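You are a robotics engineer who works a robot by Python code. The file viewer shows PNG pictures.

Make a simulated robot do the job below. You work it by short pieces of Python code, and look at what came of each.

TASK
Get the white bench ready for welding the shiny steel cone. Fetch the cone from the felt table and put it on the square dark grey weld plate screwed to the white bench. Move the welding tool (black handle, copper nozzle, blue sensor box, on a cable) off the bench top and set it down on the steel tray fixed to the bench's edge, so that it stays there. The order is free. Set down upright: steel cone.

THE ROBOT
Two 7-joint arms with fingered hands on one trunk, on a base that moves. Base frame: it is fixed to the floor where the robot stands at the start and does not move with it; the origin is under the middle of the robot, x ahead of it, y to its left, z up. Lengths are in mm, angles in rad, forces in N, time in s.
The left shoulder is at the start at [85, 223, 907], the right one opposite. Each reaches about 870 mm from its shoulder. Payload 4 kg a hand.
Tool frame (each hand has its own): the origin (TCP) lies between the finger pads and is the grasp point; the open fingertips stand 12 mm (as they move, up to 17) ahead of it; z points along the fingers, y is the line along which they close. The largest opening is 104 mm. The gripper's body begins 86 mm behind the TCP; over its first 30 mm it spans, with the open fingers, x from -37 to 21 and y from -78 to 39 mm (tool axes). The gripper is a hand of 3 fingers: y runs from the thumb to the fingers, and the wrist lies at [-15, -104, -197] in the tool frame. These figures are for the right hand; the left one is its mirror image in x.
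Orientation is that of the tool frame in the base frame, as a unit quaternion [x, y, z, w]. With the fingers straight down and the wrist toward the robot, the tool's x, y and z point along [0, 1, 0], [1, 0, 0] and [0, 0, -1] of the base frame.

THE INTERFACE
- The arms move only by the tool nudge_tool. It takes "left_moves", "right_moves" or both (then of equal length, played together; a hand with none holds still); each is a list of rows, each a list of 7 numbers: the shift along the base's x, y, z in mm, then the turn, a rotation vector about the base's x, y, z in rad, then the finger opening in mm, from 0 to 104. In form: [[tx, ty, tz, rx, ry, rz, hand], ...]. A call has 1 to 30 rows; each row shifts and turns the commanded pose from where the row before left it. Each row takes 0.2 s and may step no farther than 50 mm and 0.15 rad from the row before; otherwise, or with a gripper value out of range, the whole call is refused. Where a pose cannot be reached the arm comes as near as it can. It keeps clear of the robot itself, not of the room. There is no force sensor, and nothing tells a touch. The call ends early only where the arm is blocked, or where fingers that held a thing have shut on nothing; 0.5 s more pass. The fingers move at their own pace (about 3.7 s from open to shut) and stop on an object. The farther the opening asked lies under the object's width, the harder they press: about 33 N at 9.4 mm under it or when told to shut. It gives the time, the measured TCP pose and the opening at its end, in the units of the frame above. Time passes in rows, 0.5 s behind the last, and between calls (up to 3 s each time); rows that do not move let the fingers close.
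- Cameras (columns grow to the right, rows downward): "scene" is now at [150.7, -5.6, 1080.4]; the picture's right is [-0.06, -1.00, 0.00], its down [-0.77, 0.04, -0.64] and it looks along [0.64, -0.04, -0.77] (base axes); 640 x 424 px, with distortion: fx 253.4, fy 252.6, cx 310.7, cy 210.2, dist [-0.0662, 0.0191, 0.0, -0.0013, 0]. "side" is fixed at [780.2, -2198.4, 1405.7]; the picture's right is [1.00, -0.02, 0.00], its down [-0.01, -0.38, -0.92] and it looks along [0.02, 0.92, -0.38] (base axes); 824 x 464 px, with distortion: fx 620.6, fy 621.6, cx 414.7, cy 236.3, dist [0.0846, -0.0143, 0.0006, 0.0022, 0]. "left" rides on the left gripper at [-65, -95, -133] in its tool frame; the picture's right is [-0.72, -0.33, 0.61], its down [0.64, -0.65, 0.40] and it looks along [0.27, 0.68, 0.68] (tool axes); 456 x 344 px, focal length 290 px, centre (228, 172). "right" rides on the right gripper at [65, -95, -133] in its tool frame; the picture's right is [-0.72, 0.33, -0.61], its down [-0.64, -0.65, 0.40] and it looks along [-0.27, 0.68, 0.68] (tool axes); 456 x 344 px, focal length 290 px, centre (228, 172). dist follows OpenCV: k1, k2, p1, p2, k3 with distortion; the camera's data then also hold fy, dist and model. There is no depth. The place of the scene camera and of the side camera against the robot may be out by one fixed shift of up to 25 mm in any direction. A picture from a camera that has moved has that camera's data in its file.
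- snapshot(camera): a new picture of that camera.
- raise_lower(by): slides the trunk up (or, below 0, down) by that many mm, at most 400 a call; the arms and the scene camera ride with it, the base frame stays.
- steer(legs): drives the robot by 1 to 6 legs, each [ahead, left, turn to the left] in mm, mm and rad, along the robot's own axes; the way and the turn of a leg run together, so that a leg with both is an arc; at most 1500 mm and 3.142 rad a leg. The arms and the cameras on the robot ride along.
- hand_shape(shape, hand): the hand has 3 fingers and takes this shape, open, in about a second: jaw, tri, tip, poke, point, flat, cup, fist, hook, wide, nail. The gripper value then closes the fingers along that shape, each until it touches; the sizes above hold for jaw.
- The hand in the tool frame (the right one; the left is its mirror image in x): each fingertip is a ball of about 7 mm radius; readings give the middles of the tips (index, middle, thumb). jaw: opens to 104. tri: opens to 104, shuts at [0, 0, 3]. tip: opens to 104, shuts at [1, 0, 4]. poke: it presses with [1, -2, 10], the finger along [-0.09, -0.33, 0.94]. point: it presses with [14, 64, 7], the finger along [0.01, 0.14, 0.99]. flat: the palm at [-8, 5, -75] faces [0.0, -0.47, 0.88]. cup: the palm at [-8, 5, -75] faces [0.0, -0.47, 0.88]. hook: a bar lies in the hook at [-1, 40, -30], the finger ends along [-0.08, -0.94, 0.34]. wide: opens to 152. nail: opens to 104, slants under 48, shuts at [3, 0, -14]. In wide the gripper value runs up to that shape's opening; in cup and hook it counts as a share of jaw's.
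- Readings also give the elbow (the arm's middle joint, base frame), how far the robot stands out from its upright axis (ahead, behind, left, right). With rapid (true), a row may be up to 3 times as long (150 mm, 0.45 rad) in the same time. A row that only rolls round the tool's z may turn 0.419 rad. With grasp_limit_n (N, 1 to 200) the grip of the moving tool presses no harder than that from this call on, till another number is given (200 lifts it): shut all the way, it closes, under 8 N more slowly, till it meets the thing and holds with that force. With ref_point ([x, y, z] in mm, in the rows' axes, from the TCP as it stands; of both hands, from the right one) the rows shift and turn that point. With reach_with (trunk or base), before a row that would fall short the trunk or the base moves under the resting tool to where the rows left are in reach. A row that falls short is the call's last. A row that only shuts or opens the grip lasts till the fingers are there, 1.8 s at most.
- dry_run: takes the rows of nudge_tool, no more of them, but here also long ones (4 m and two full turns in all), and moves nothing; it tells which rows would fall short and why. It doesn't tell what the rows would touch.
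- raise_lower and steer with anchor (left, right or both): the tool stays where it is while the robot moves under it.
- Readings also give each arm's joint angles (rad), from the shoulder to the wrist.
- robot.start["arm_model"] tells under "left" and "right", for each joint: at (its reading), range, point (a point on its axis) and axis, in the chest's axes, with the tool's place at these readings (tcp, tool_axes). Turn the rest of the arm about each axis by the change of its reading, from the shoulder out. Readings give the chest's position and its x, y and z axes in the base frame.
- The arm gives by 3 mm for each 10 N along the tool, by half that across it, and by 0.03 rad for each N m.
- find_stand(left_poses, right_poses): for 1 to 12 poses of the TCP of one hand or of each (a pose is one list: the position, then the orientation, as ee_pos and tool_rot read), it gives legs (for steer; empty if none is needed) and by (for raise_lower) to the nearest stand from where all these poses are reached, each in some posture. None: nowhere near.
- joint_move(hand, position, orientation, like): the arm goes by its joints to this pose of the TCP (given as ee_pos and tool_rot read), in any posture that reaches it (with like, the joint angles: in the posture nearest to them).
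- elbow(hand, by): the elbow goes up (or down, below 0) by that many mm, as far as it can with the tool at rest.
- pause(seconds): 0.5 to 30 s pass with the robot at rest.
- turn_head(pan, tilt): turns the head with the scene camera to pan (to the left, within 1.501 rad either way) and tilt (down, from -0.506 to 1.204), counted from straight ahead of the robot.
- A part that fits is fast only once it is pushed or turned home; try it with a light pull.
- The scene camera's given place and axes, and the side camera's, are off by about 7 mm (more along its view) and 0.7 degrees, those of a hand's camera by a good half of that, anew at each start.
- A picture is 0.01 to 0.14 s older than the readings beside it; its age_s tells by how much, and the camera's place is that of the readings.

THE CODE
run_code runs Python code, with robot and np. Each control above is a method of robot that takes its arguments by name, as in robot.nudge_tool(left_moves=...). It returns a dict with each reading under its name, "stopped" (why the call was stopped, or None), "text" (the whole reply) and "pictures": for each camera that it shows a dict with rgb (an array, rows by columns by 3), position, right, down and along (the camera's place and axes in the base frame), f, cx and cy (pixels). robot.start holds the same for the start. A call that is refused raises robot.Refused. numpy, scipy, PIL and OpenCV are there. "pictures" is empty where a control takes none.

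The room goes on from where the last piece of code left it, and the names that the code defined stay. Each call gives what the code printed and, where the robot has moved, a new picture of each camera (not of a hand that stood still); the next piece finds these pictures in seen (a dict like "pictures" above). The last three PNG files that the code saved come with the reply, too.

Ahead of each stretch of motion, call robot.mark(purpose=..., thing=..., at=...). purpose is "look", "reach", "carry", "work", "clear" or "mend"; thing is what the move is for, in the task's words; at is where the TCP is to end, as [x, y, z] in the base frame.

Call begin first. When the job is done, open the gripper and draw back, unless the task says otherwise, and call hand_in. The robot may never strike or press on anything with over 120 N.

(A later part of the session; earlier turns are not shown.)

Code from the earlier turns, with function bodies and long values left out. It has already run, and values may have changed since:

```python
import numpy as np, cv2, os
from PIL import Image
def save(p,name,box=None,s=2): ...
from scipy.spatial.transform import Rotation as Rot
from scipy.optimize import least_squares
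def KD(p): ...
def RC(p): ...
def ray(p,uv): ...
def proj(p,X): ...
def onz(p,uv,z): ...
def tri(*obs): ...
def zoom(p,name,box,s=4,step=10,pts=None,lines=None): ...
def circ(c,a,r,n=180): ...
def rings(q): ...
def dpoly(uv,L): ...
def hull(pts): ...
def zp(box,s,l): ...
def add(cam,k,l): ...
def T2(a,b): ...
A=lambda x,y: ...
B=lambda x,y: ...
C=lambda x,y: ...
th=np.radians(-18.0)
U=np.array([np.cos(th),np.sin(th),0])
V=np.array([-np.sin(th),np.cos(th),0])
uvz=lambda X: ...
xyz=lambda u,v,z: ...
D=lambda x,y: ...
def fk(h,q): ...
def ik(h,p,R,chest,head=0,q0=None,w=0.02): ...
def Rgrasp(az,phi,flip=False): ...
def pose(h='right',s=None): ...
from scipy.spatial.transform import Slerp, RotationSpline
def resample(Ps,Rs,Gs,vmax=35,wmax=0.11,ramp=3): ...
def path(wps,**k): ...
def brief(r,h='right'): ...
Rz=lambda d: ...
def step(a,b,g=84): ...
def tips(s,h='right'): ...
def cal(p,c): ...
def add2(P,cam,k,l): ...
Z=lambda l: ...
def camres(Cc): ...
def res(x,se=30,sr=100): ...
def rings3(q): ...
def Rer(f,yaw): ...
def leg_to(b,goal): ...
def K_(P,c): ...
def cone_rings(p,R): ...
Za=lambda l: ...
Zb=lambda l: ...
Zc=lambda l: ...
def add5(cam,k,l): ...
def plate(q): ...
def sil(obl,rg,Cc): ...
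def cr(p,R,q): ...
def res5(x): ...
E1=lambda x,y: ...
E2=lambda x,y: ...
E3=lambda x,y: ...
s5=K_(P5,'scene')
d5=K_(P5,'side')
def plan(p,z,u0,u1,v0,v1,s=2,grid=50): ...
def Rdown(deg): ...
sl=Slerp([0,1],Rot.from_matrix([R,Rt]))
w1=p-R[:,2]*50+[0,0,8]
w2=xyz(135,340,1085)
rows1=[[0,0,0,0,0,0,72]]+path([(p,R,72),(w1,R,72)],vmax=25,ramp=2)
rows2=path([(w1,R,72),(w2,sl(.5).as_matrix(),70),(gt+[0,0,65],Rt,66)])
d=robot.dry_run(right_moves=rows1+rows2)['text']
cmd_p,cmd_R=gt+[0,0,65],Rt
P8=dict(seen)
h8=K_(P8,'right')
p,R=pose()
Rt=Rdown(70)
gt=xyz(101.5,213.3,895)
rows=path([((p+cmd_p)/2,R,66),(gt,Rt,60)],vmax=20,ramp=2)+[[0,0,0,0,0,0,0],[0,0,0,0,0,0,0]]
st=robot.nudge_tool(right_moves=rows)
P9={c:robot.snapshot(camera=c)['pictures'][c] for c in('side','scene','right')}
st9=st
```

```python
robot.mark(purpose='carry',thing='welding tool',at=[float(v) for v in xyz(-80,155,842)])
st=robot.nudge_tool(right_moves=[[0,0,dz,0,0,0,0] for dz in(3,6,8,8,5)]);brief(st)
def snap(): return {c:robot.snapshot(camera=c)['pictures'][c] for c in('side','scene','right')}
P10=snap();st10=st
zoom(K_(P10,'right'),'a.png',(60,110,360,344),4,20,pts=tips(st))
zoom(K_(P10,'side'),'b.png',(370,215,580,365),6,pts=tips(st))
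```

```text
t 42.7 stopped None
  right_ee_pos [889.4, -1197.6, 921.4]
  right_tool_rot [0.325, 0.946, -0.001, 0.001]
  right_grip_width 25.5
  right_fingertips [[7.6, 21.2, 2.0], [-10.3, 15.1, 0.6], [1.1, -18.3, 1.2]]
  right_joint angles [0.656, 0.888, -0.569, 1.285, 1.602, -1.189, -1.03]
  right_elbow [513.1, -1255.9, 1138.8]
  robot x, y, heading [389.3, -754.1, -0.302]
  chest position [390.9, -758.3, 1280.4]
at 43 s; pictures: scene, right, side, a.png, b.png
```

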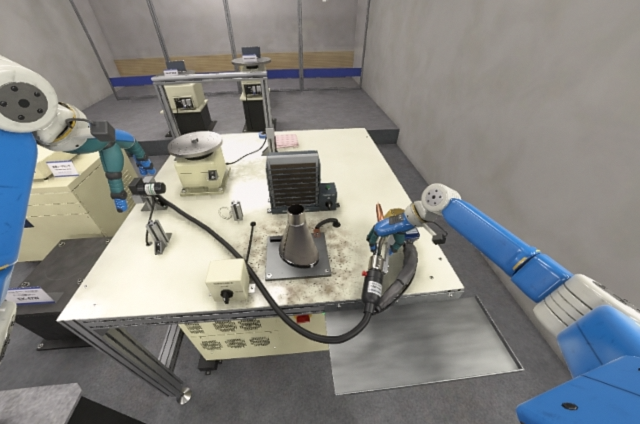

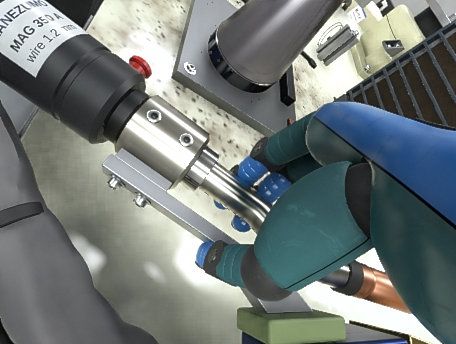

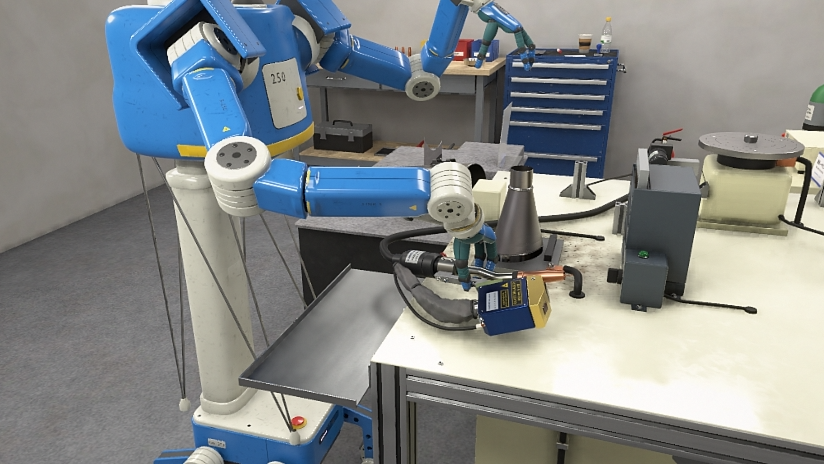

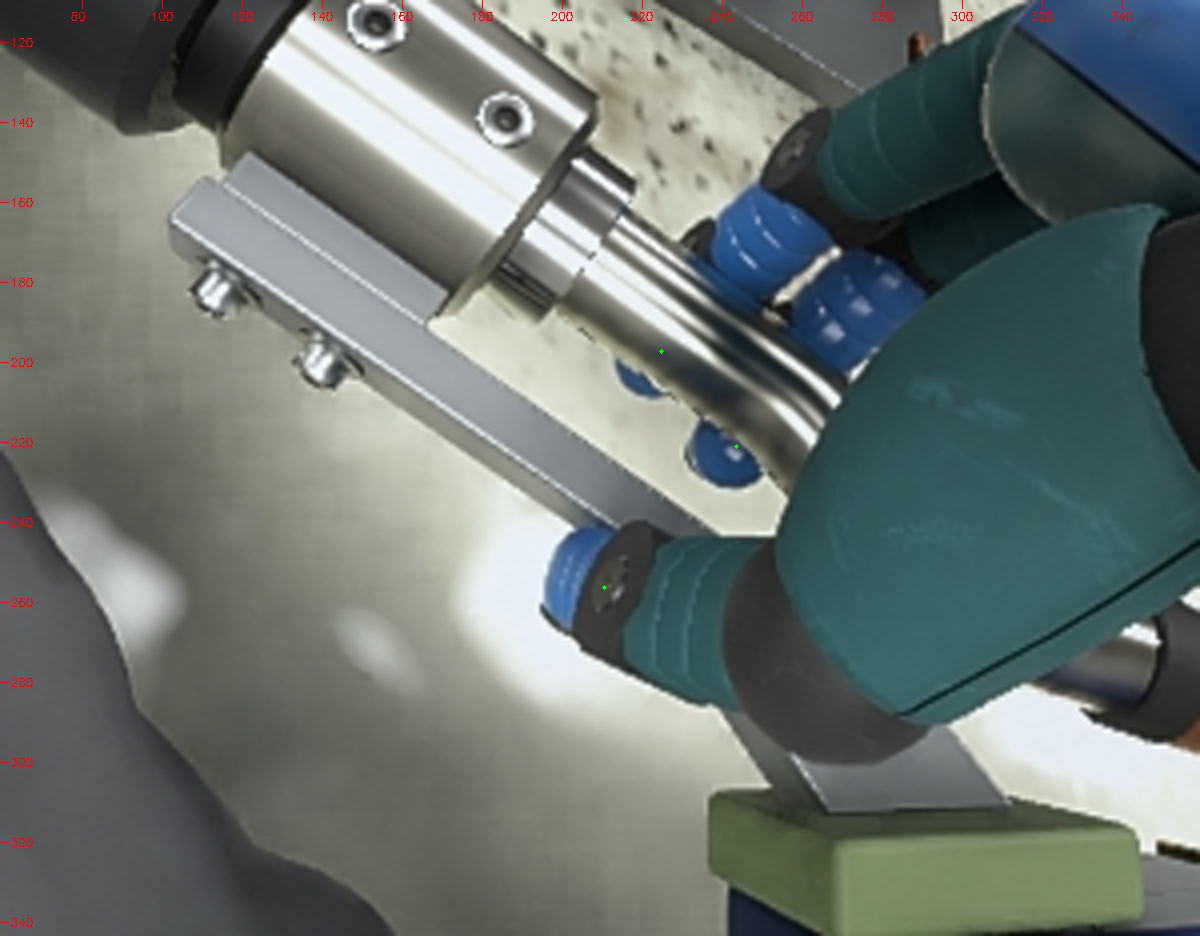

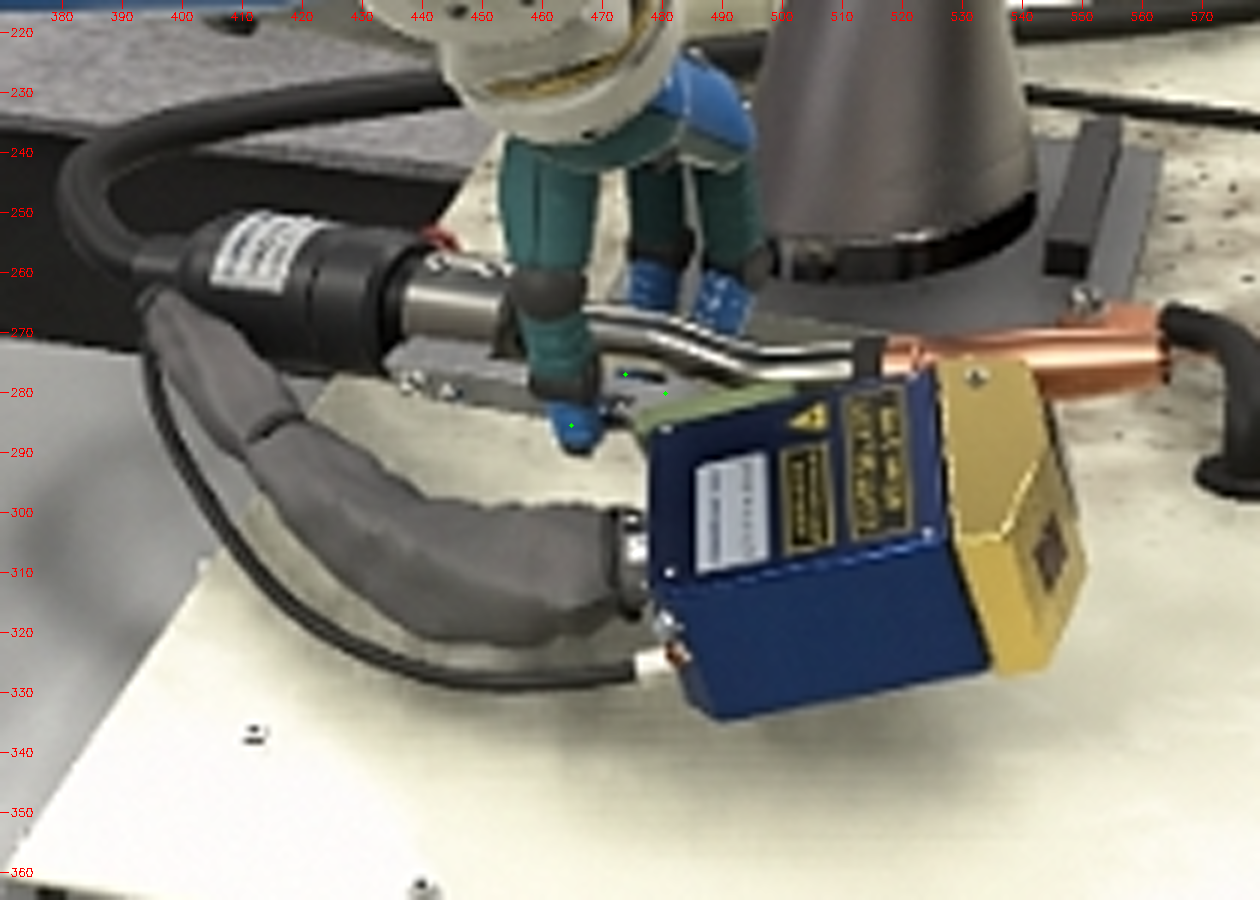

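```python
S9=lambda x,y:zp((370,240),6,[(x,y)])[0];S10=lambda x,y:zp((370,215),6,[(x,y)])[0];H=lambda x,y:zp((60,110),4,[(x,y)])[0]
h9=K_(P9,'right');M={}
for k,a,b in[('s1',S9(403,299),H(222,323)),('s2',S9(443,313),H(328,406)),('tip',S9(1168,455),(386.5,320)),('c1',S9(461,200),H(433,55))]:
    M[k],e=tri((d5,a),(h9,b));print(k,uvz(M[k]),e[0])
for k,a,z in[('ro',S9(684,483),916),('fo',S9(944,512),916),('ri',S9(686,375),916),('gold',S9(1003,405),917),('bot',S9(683,654),869),('botf',S9(1030,683),869),('label',S9(278,148),913),('tie',S9(262,291),905),('exit',S9(137,137),896)]:
    M[k]=onz(d5,a,z);print(k,uvz(M[k]))
M['c2']=onz(h9,H(547,160),M['c1'][2]);M['green']=onz(h9,H(880,868),913);M['btn']=xyz(29,287,894);M['blabel']=xyz(161.3,114.3,916.2)
OUT={'wire':(280,187,894),'nozzle side':(192,209,894),'btn':(31,293,894),'handle rear side':(-38,306,894),'exit':(-73,297,885),'handle rear bot':(-45,284,870),'handle mid bot':(-10,271,870),'handle front bot':(25,259,870),'ties':(-62,266,884),'thin1':(-45,215,889),'thin2':(0,143,886),'thin3':(50,110,885),'thin4':(100,97,885),'hose1':(0,190,880),'hose2':(50,140,875),'hose3':(95,120,874),'box ro':(145,84,868),'box fo':(240,92,868),'box fi':(240,165,868),'box ri':(128,158,868)}
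OUTX=np.array([xyz(*v) for v in OUT.values()]);g9=pose('right',st9)[0]
def toolfit(P,obl,x0):
    def rs(x):
        Rm=Rot.from_rotvec(x[3:]).as_matrix()
        return np.concatenate([(proj(K_(P,c),Rm@(M[k]-g9)+x[:3])[0]-uv)/(3 if c=='right' else 1) for c,k,uv in obl])
    f=least_squares(rs,x0,x_scale=[1,1,1,.01,.01,.01]);Rm=Rot.from_rotvec(f.x[3:]).as_matrix()
    print('res',f.fun.round(1));n=Rm[:,2];print('grasp pt',uvz(f.x[:3]),'normal uvz',np.array([n@U,n@V,n[2]]),'yaw',np.degrees(np.arctan2((Rm@U)@V,(Rm@U)@U)))
    for k,X in zip(OUT,(OUTX-g9)@Rm.T+f.x[:3]):print('  ',k,uvz(X).round())
    return f.x[:3],Rm
obl=[('side',k,S10(*uv)) for k,uv in dict(tip=(1165,345),ro=(670,572),fo=(927,532),ri=(666,428),gold=(976,376),s1=(411,385),s2=(450,392),label=(255,252),bot=(722,721),tie=(272,424)).items()]+[('right',k,H(*uv)) for k,uv in dict(s1=(213,298),s2=(318,368),c1=(375,20),c2=(505,118),green=(838,840)).items()]
tp,tR=toolfit(P10,obl,np.r_[g9+[0,0,30],0,0,0])
print([uvz(tR.T@(t_-tp)+g9) for t_ in tips(st)])
```

```text
s1 [ 36.117 213.544 893.02 ] 2.2034565917921776
s2 [ 50.448 207.737 893.279] 1.9679915858263188
tip [265.219 184.861 894.257] 0.3535065983073936
c1 [ 45.861 249.517 911.214] 1.0819072749221244
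ro [147.647  92.757 916.   ]
fo [214.528  98.165 916.   ]
ri [136.423 151.467 916.   ]
gold [222.189 158.375 917.   ]
bot [150.551  85.305 869.   ]
botf [239.393  98.959 869.   ]
label [-18.115 267.812 913.   ]
tie [  2.055 186.3   905.   ]
exit [-76.241 297.685 896.   ]
res [-0.4  1.2  0.4 -0.2 -0.4 -0.2 -0.  -0.1 -0.2 -0.8 -1.1  0.3 -0.9  0.2  1.1 -0.7  1.5 -0.4 -0.8  1.   0.6 -0.   0.3  0.   0.8 -0.3 -0.1 -0.1 -0.9  0.4]
grasp pt [ 99.044 217.286 929.741] normal uvz [-0.279 -0.268  0.922] yaw -1.5458918091703033
   wire [272. 187. 975.]
   nozzle side [186. 211. 956.]
   btn [ 28. 296. 933.]
   handle rear side [-39. 310. 917.]
   exit [-70. 305. 896.]
   handle rear bot [-38. 296. 887.]
   handle mid bot [ -4. 282. 893.]
   handle front bot [ 30. 270. 900.]
   ties [-57. 275. 890.]
   thin1 [-40. 224. 886.]
   thin2 [  8. 154. 877.]
   thin3 [ 58. 121. 882.]
   thin4 [106. 108. 892.]
   hose1 [  7. 201. 884.]
   hose2 [ 59. 153. 880.]
   hose3 [103. 133. 887.]
   box ro [155.  99. 886.]
   box fo [246. 104. 915.]
   box fi [242. 174. 934.]
   box ri [135. 170. 901.]
[array([ 99.506, 225.615, 877.768]), array([114.365, 213.841, 878.165]), array([ 93.721, 188.325, 891.152])]
at 43 s; pictures: none, as the robot has not moved
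```

```python
p,R=pose();pA,RA=p.copy(),R.copy();th_p=R.T@(tp-p);th_R=R.T@tR
pB=xyz(-80,150,p[2]+14)
w=lambda f,dz:(np.r_[(pA+(pB-pA)*f)[:2],pA[2]+dz],Rz(-65*f)@RA,0)
print(robot.dry_run(right_moves=[step(w(0,0),w(1,14),0),[0,0,-90,0,0,0,0]])['text'])
rows=path([w(0,0),w(.1,9),w(.3,14)],vmax=16,wmax=.08,ramp=2)
st=robot.nudge_tool(right_moves=rows);brief(st)
P11=snap();st11=st
def predM(s):
    p,R=pose('right',s);return (np.array(list(M.values()))-g9)@(R@th_R).T+p+R@th_p
zoom(K_(P11,'right'),'a.png',(60,110,360,344),4,20,pts=predM(st))
zoom(K_(P11,'side'),'b.png',(340,200,570,365),6,pts=predM(st))
```

```text
every row is in reach
right fingertips at the last pose, as now bent (base frame): [[718.0, -1195.0, 844.0], [709.0, -1211.0, 846.0], [679.0, -1192.0, 846.0]]
t 45.3 stopped None
  right_ee_pos [831.1, -1196.2, 935.8]
  right_tool_rot [0.48, 0.877, 0.003, 0.0]
  right_grip_width 23.5
  right_fingertips [[5.2, 19.2, 2.2], [-9.5, 11.0, -0.1], [-3.5, -16.4, 0.4]]
  right_joint angles [0.417, 1.105, -0.506, 1.703, 1.457, -0.963, -0.506]
  right_elbow [423.7, -1282.2, 1156.6]
  robot x, y, heading [389.3, -754.1, -0.302]
  chest position [389.8, -758.2, 1278.6]
at 45 s; pictures: scene, right, side, a.png, b.png
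```

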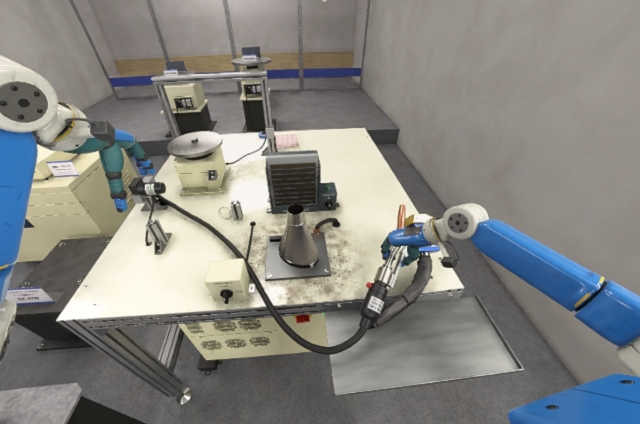

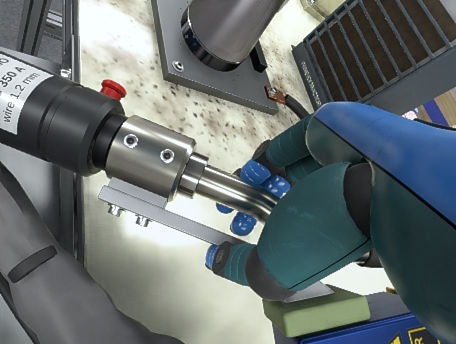

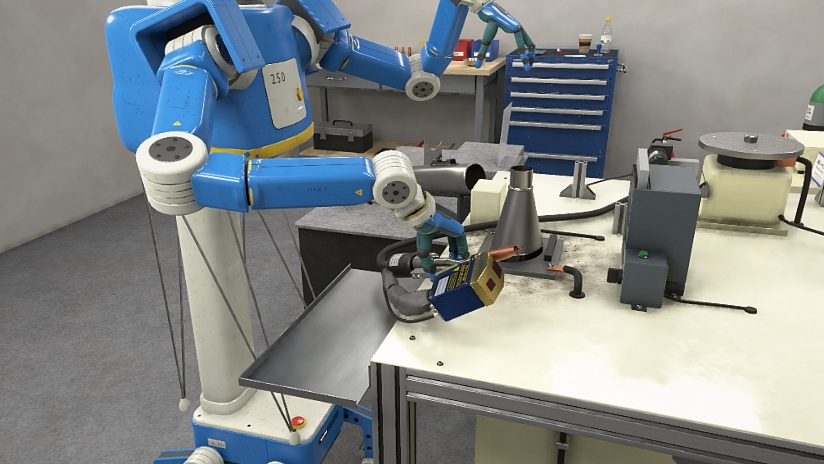

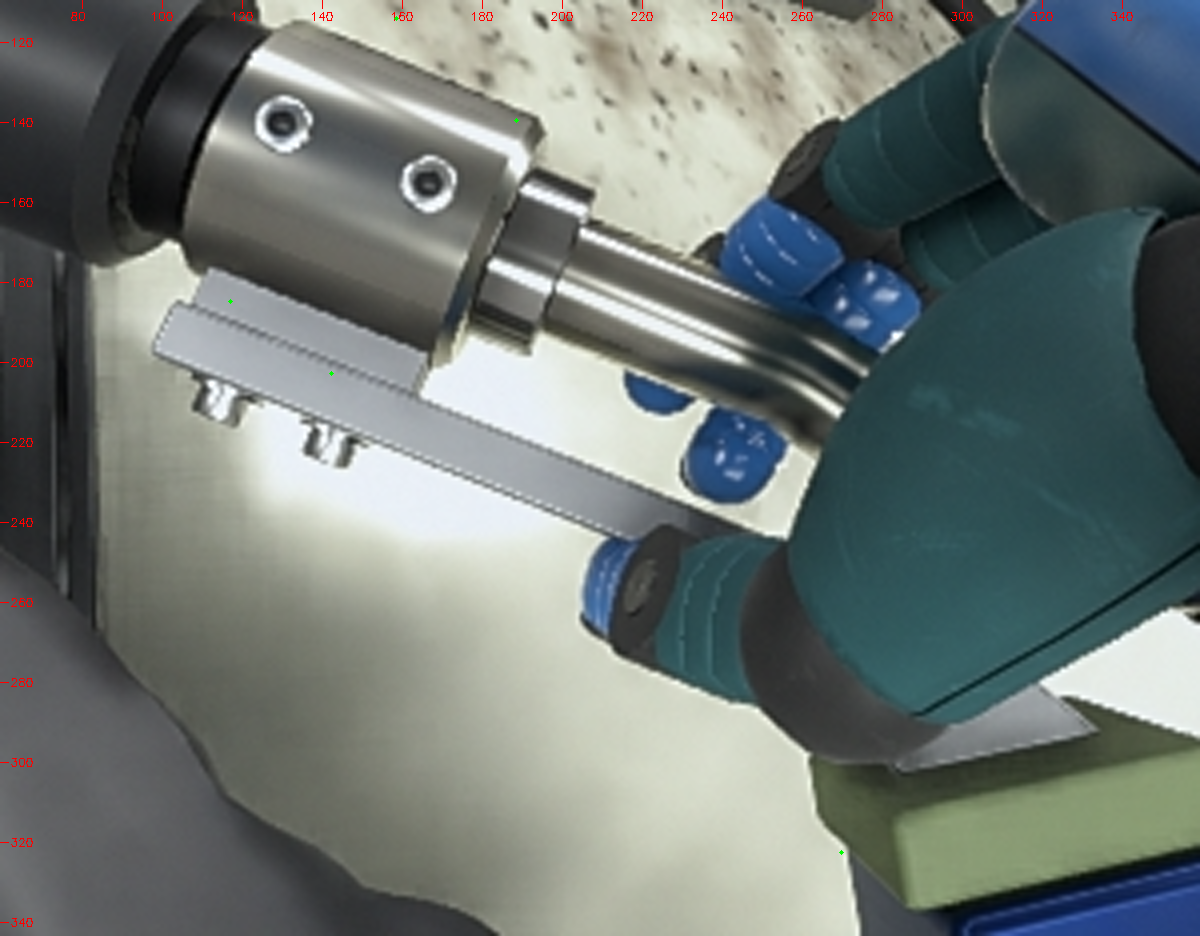

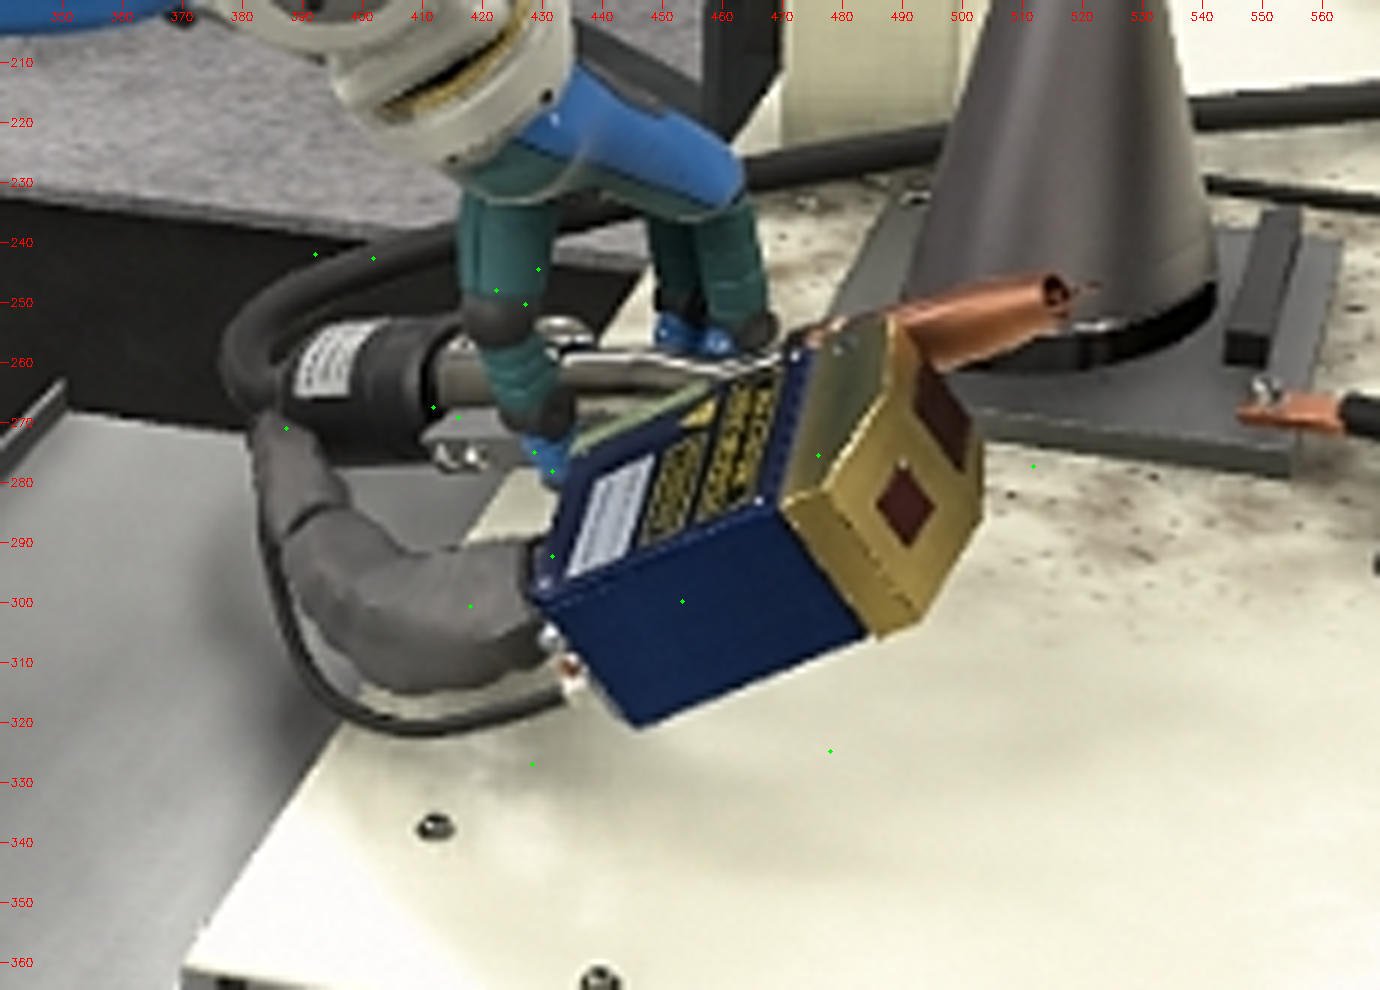

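```python
S11=lambda x,y:zp((340,200),6,[(x,y)])[0]
obl=[('side',k,S11(*uv)) for k,uv in dict(tip=(1055,292),ro=(545,582),fo=(760,501),gold=(845,343),s1=(445,456),s2=(470,458),label=(325,360),bot=(638,730),tie=(315,512),botf=(880,641)).items()]+[('right',k,H(*uv)) for k,uv in dict(s1=(218,408),s2=(327,450),c1=(284,123),c2=(428,183),green=(900,818)).items()]
tp,tR=toolfit(P11,obl,np.r_[pose()[0],0,0,0])
print([uvz(tR.T@(t_-tp)+g9) for t_ in tips(st)])
zoom(K_(P11,'scene'),'a.png',(220,180,470,380),5,20,pts=(OUTX-g9)@tR.T+tp)
```

```text
res [-1.5  2.8 -1.5 -0.3 -2.4  0.6 -1.2  1.  -1.4  1.1 -0.9  0.7  2.3 -1.1 -0.8 -0.4 -2.7  1.   7.6 -3.9  0.6 -0.5  0.3 -0.1  1.5 -1.3  0.8 -0.3 -1.4  0.7]
grasp pt [ 46.348 201.602 943.502] normal uvz [-0.526 -0.177  0.832] yaw -13.551643726229015
   wire [ 195.  140. 1026.]
   nozzle side [122. 179. 989.]
   btn [ -7. 293. 931.]
   handle rear side [-64. 319. 901.]
   exit [-90. 319. 874.]
   handle rear bot [-59. 304. 872.]
   handle mid bot [-31. 284. 885.]
   handle front bot [ -2. 265. 900.]
   ties [-83. 287. 870.]
   thin1 [-75. 234. 870.]
   thin2 [-41. 156. 871.]
   thin3 [ -1. 114. 886.]
   thin4 [ 40.  92. 907.]
   hose1 [-34. 202. 878.]
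   hose2 [  6. 145. 885.]
   hose3 [ 43. 117. 902.]
   box ro [ 86.  73. 912.]
   box fo [167.  61. 961.]
   box fi [173. 131. 979.]
   box ri [ 78. 148. 923.]
[array([ 99.73 , 221.364, 878.506]), array([109.227, 207.346, 879.888]), array([ 93.823, 188.65 , 894.036])]
at 45 s; pictures: a.png
```

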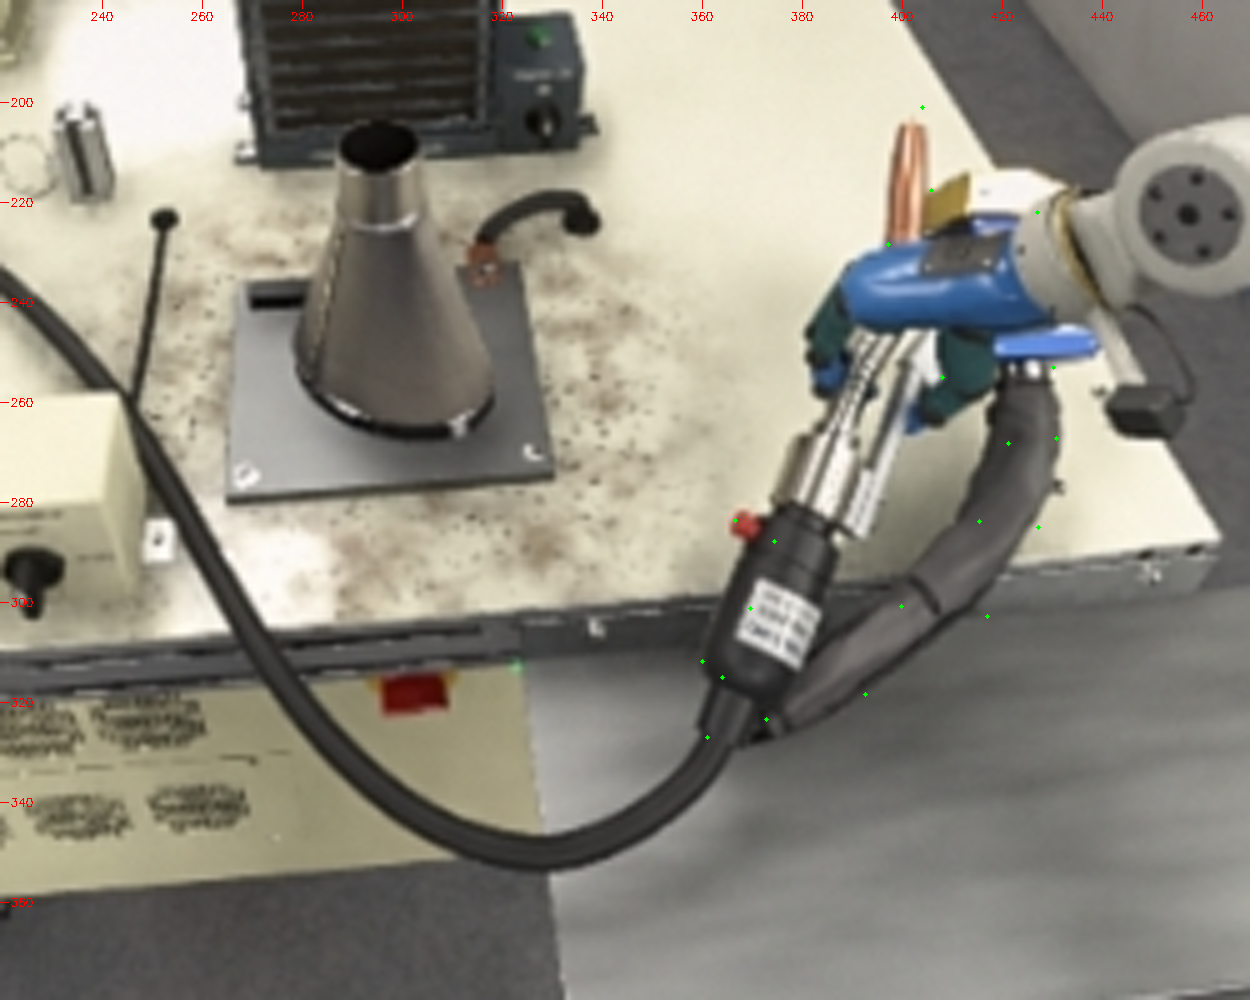

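```python
p,R=pose();th_p=R.T@(tp-p);th_R=R.T@tR
rows=path([(p,R,0),(xyz(0,180,934),Rz(-15)@R,0),(xyz(-52,160,918),Rz(-33)@R,0)],vmax=17,wmax=.09,ramp=2)
st=robot.nudge_tool(right_moves=rows);brief(st)
P12=snap();st12=st
zoom(K_(P12,'right'),'a.png',(60,110,360,344),4,20,pts=predM(st))
zoom(K_(P12,'side'),'b.png',(270,215,500,380),6,pts=predM(st))
```

```text
t 47.9 stopped None
  right_ee_pos [726.6, -1198.6, 918.8]
  right_tool_rot [0.707, 0.707, -0.001, 0.001]
  right_grip_width 23.1
  right_fingertips [[4.7, 15.7, 1.4], [-9.5, 11.0, -0.1], [-6.4, -14.8, -0.2]]
  right_joint angles [-0.056, 1.258, -0.312, 2.138, 0.845, -0.84, 0.431]
  right_elbow [309.8, -1284.6, 1170.2]
  robot x, y, heading [389.3, -754.1, -0.302]
  chest position [388.9, -758.3, 1278.4]
at 48 s; pictures: scene, right, side, a.png, b.png
```

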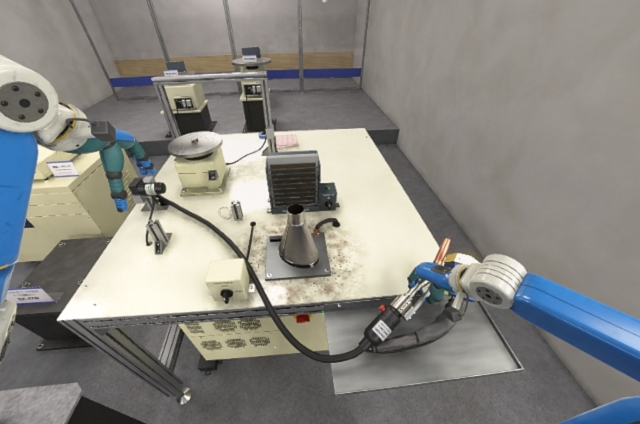

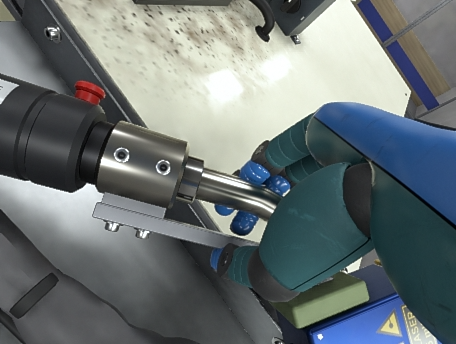

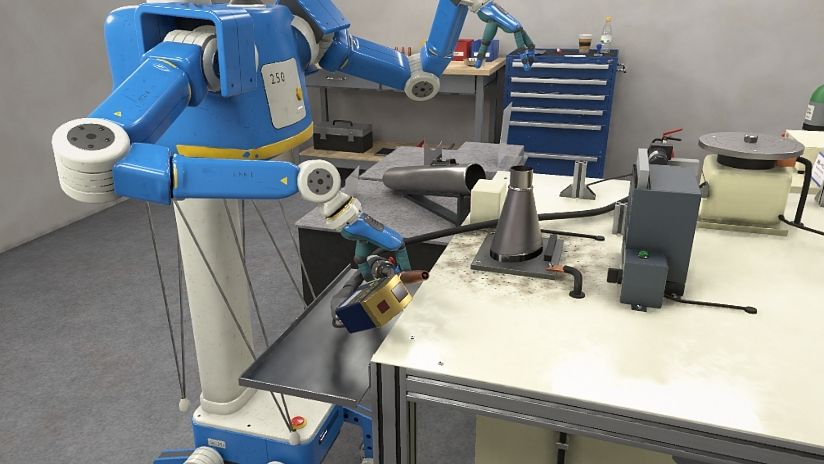

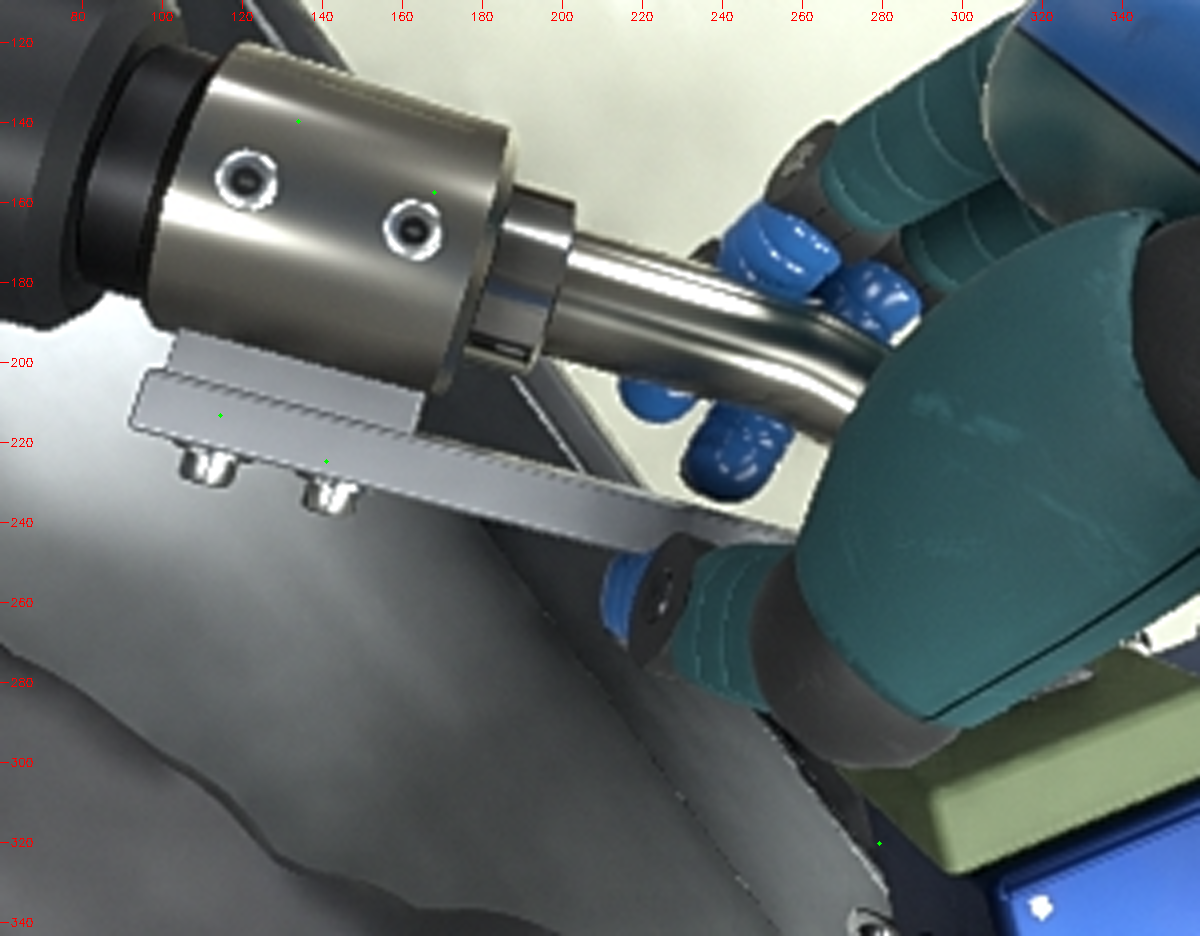

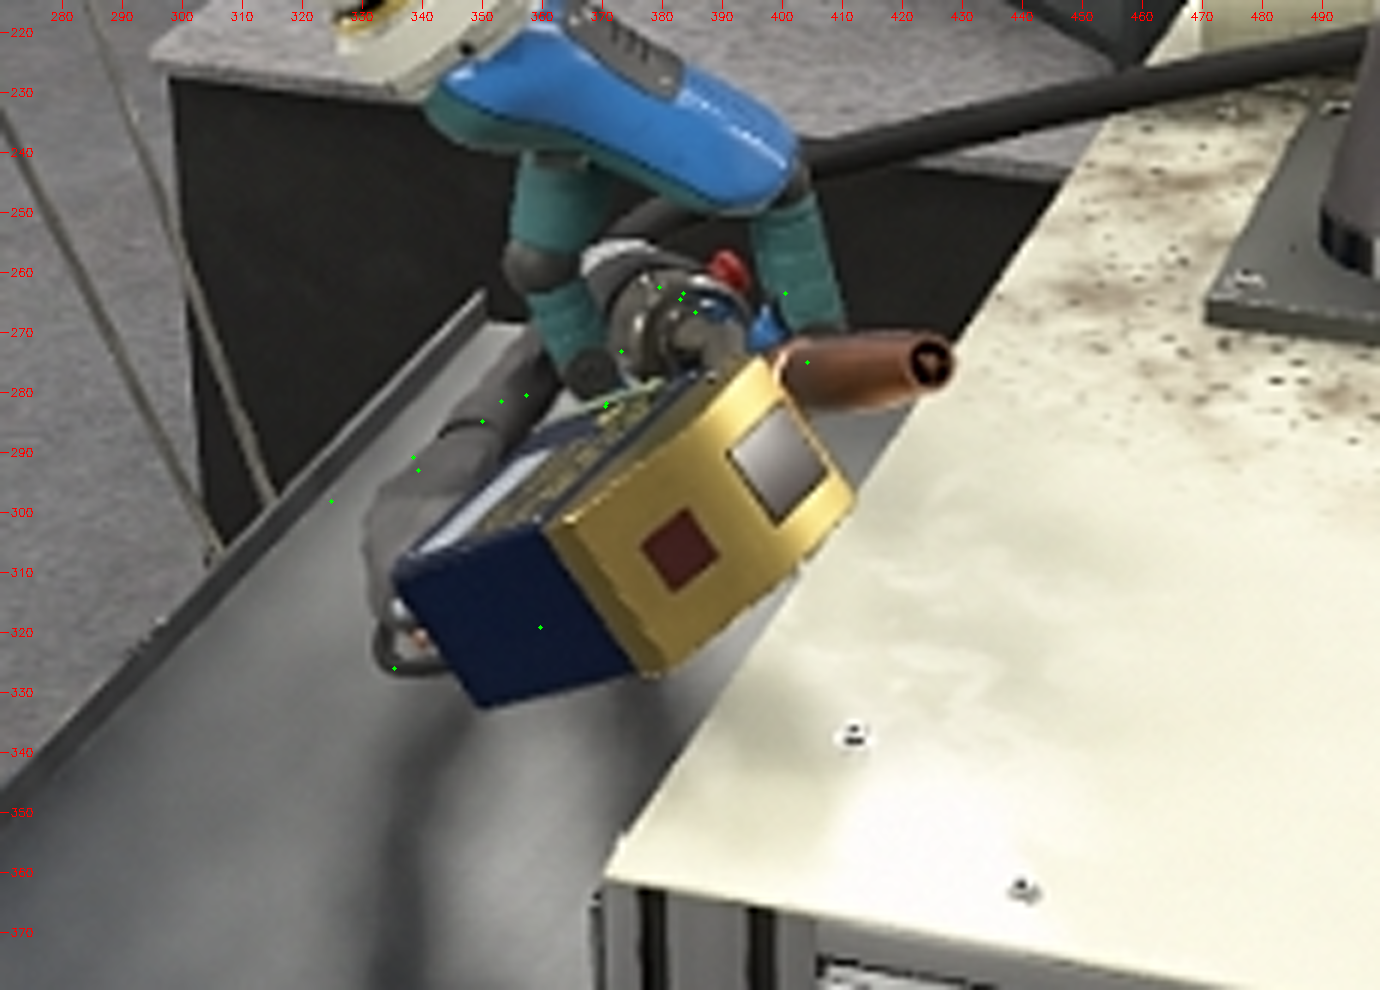

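```python
S12=lambda x,y:zp((270,215),6,[(x,y)])[0]
obl=[('side',k,S12(*uv)) for k,uv in dict(tip=(931,362),bot=(483,710),tie=(465,428),blabel=(478,505)).items()]+[('right',k,H(*uv)) for k,uv in dict(s1=(208,470),s2=(330,497),c1=(246,179),c2=(412,229),green=(930,795),ri=(1042,905)).items()]+[('scene','tip',(448,238.5)),('scene','label',(381.5,330)),('scene','btn',(383,309))]
tp,tR=toolfit(P12,obl,np.r_[pose()[0],0,0,-.7])
print([uvz(tR.T@(t_-tp)+g9) for t_ in tips(st)])
zoom(K_(P12,'scene'),'a.png',(300,225,540,405),5,20,pts=(OUTX-g9)@tR.T+tp)
print('tray floor',uvz(tri((s5,E3(97,1128)),(d5,B(485,174)))[0]), uvz(onz(d5,B(485,174),816)),uvz(onz(d5,B(485,174),812)),uvz(onz(d5,B(35,632),814)))
```

```text
res [-2.1  1.3  0.8 -0.5 -2.3  1.6  1.9 -1.8  0.4 -0.2 -0.1  0.2  1.  -0.9 -0.1 -0.1 -1.6 -0.1  0.7 -2.   1.7  1.4  2.6  1.3 -1.2 -1.5]
grasp pt [-46.389 166.889 924.82 ] normal uvz [-0.547  0.007  0.837] yaw -35.98952198999255
   wire [  69.   52. 1003.]
   nozzle side [ 16. 116. 968.]
   btn [-62. 272. 916.]
   handle rear side [-106.  318.  887.]
   exit [-130.  329.  860.]
   handle rear bot [-107.  303.  857.]
   handle mid bot [-88. 274. 870.]
   handle front bot [-68. 245. 883.]
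   ties [-135.  297.  856.]
   thin1 [-148.  244.  854.]
   thin2 [-145.  159.  853.]
   thin3 [-124.  105.  866.]
   thin4 [-94.  68. 886.]
   hose1 [-122.  200.  861.]
   hose2 [-105.  131.  866.]
   hose3 [-81.  90. 881.]
   box ro [-58.  34. 889.]
   box fo [ 13.  -9. 936.]
   box fi [ 45.  54. 957.]
   box ri [-38. 106. 902.]
[array([100.78 , 215.466, 882.537]), array([109.198, 203.073, 883.769]), array([ 93.645, 187.654, 897.754])]
tray floor [-209.703  398.665  820.293] [-214.304  406.202  816.   ] [-217.773  414.054  812.   ] [-221.439  -40.279  814.   ]
at 48 s; pictures: a.png
```

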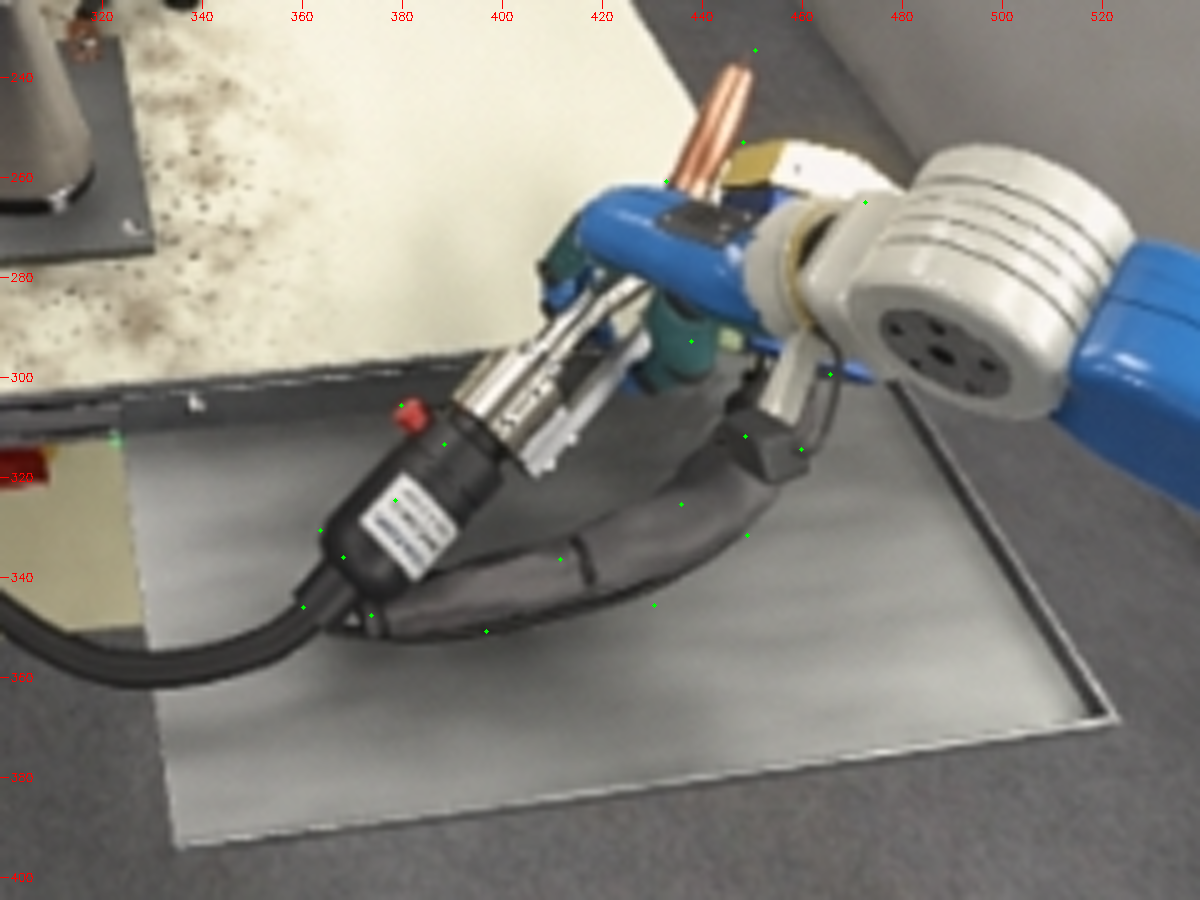

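```python
def twist(Rm):
    q=Rot.from_matrix(Rm).as_quat();return np.degrees(2*np.arctan(q[2]/q[3]))
print(twist(tR))
p,R=pose();th_p=R.T@(tp-p);th_R=R.T@tR
rows=path([(p,R,0),(xyz(-72,155,911),Rz(-16)@R,0),(xyz(-86,151,892),Rz(-30)@R,0)],vmax=14,wmax=.085,ramp=2)
d=robot.dry_run(right_moves=rows+[[0,0,-55,0,0,0,0]])['text'];print(d)
if d.startswith('every'):
    st=robot.nudge_tool(right_moves=rows);brief(st)
    P13=snap();st13=st
    zoom(K_(P13,'right'),'a.png',(60,110,360,344),4,20,pts=predM(st))
    zoom(K_(P13,'side'),'b.png',(230,235,460,410),6,pts=predM(st))
    zoom(K_(P13,'scene'),'c.png',(300,225,540,405),5,20,pts=predM(st))
```

```text
-31.348598871522743
every row is in reach
right fingertips at the last pose, as now bent (base frame): [[711.0, -1200.0, 835.0], [699.0, -1211.0, 837.0], [678.0, -1195.0, 837.0]]
t 49.9 stopped None
  right_ee_pos [694.6, -1195.7, 894.8]
  right_tool_rot [0.865, 0.501, -0.008, -0.005]
  right_grip_width 21.3
  right_fingertips [[6.6, 11.7, 1.3], [-10.6, 12.4, -0.5], [-9.3, -10.9, -0.8]]
  right_joint angles [-0.173, 1.03, -0.265, 2.255, 0.375, -1.204, 0.956]
  right_elbow [287.8, -1243.9, 1108.3]
  robot x, y, heading [389.3, -754.1, -0.302]
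  chest position [389.6, -757.7, 1279.8]
at 50 s; pictures: scene, right, side, a.png, b.png, c.png
```

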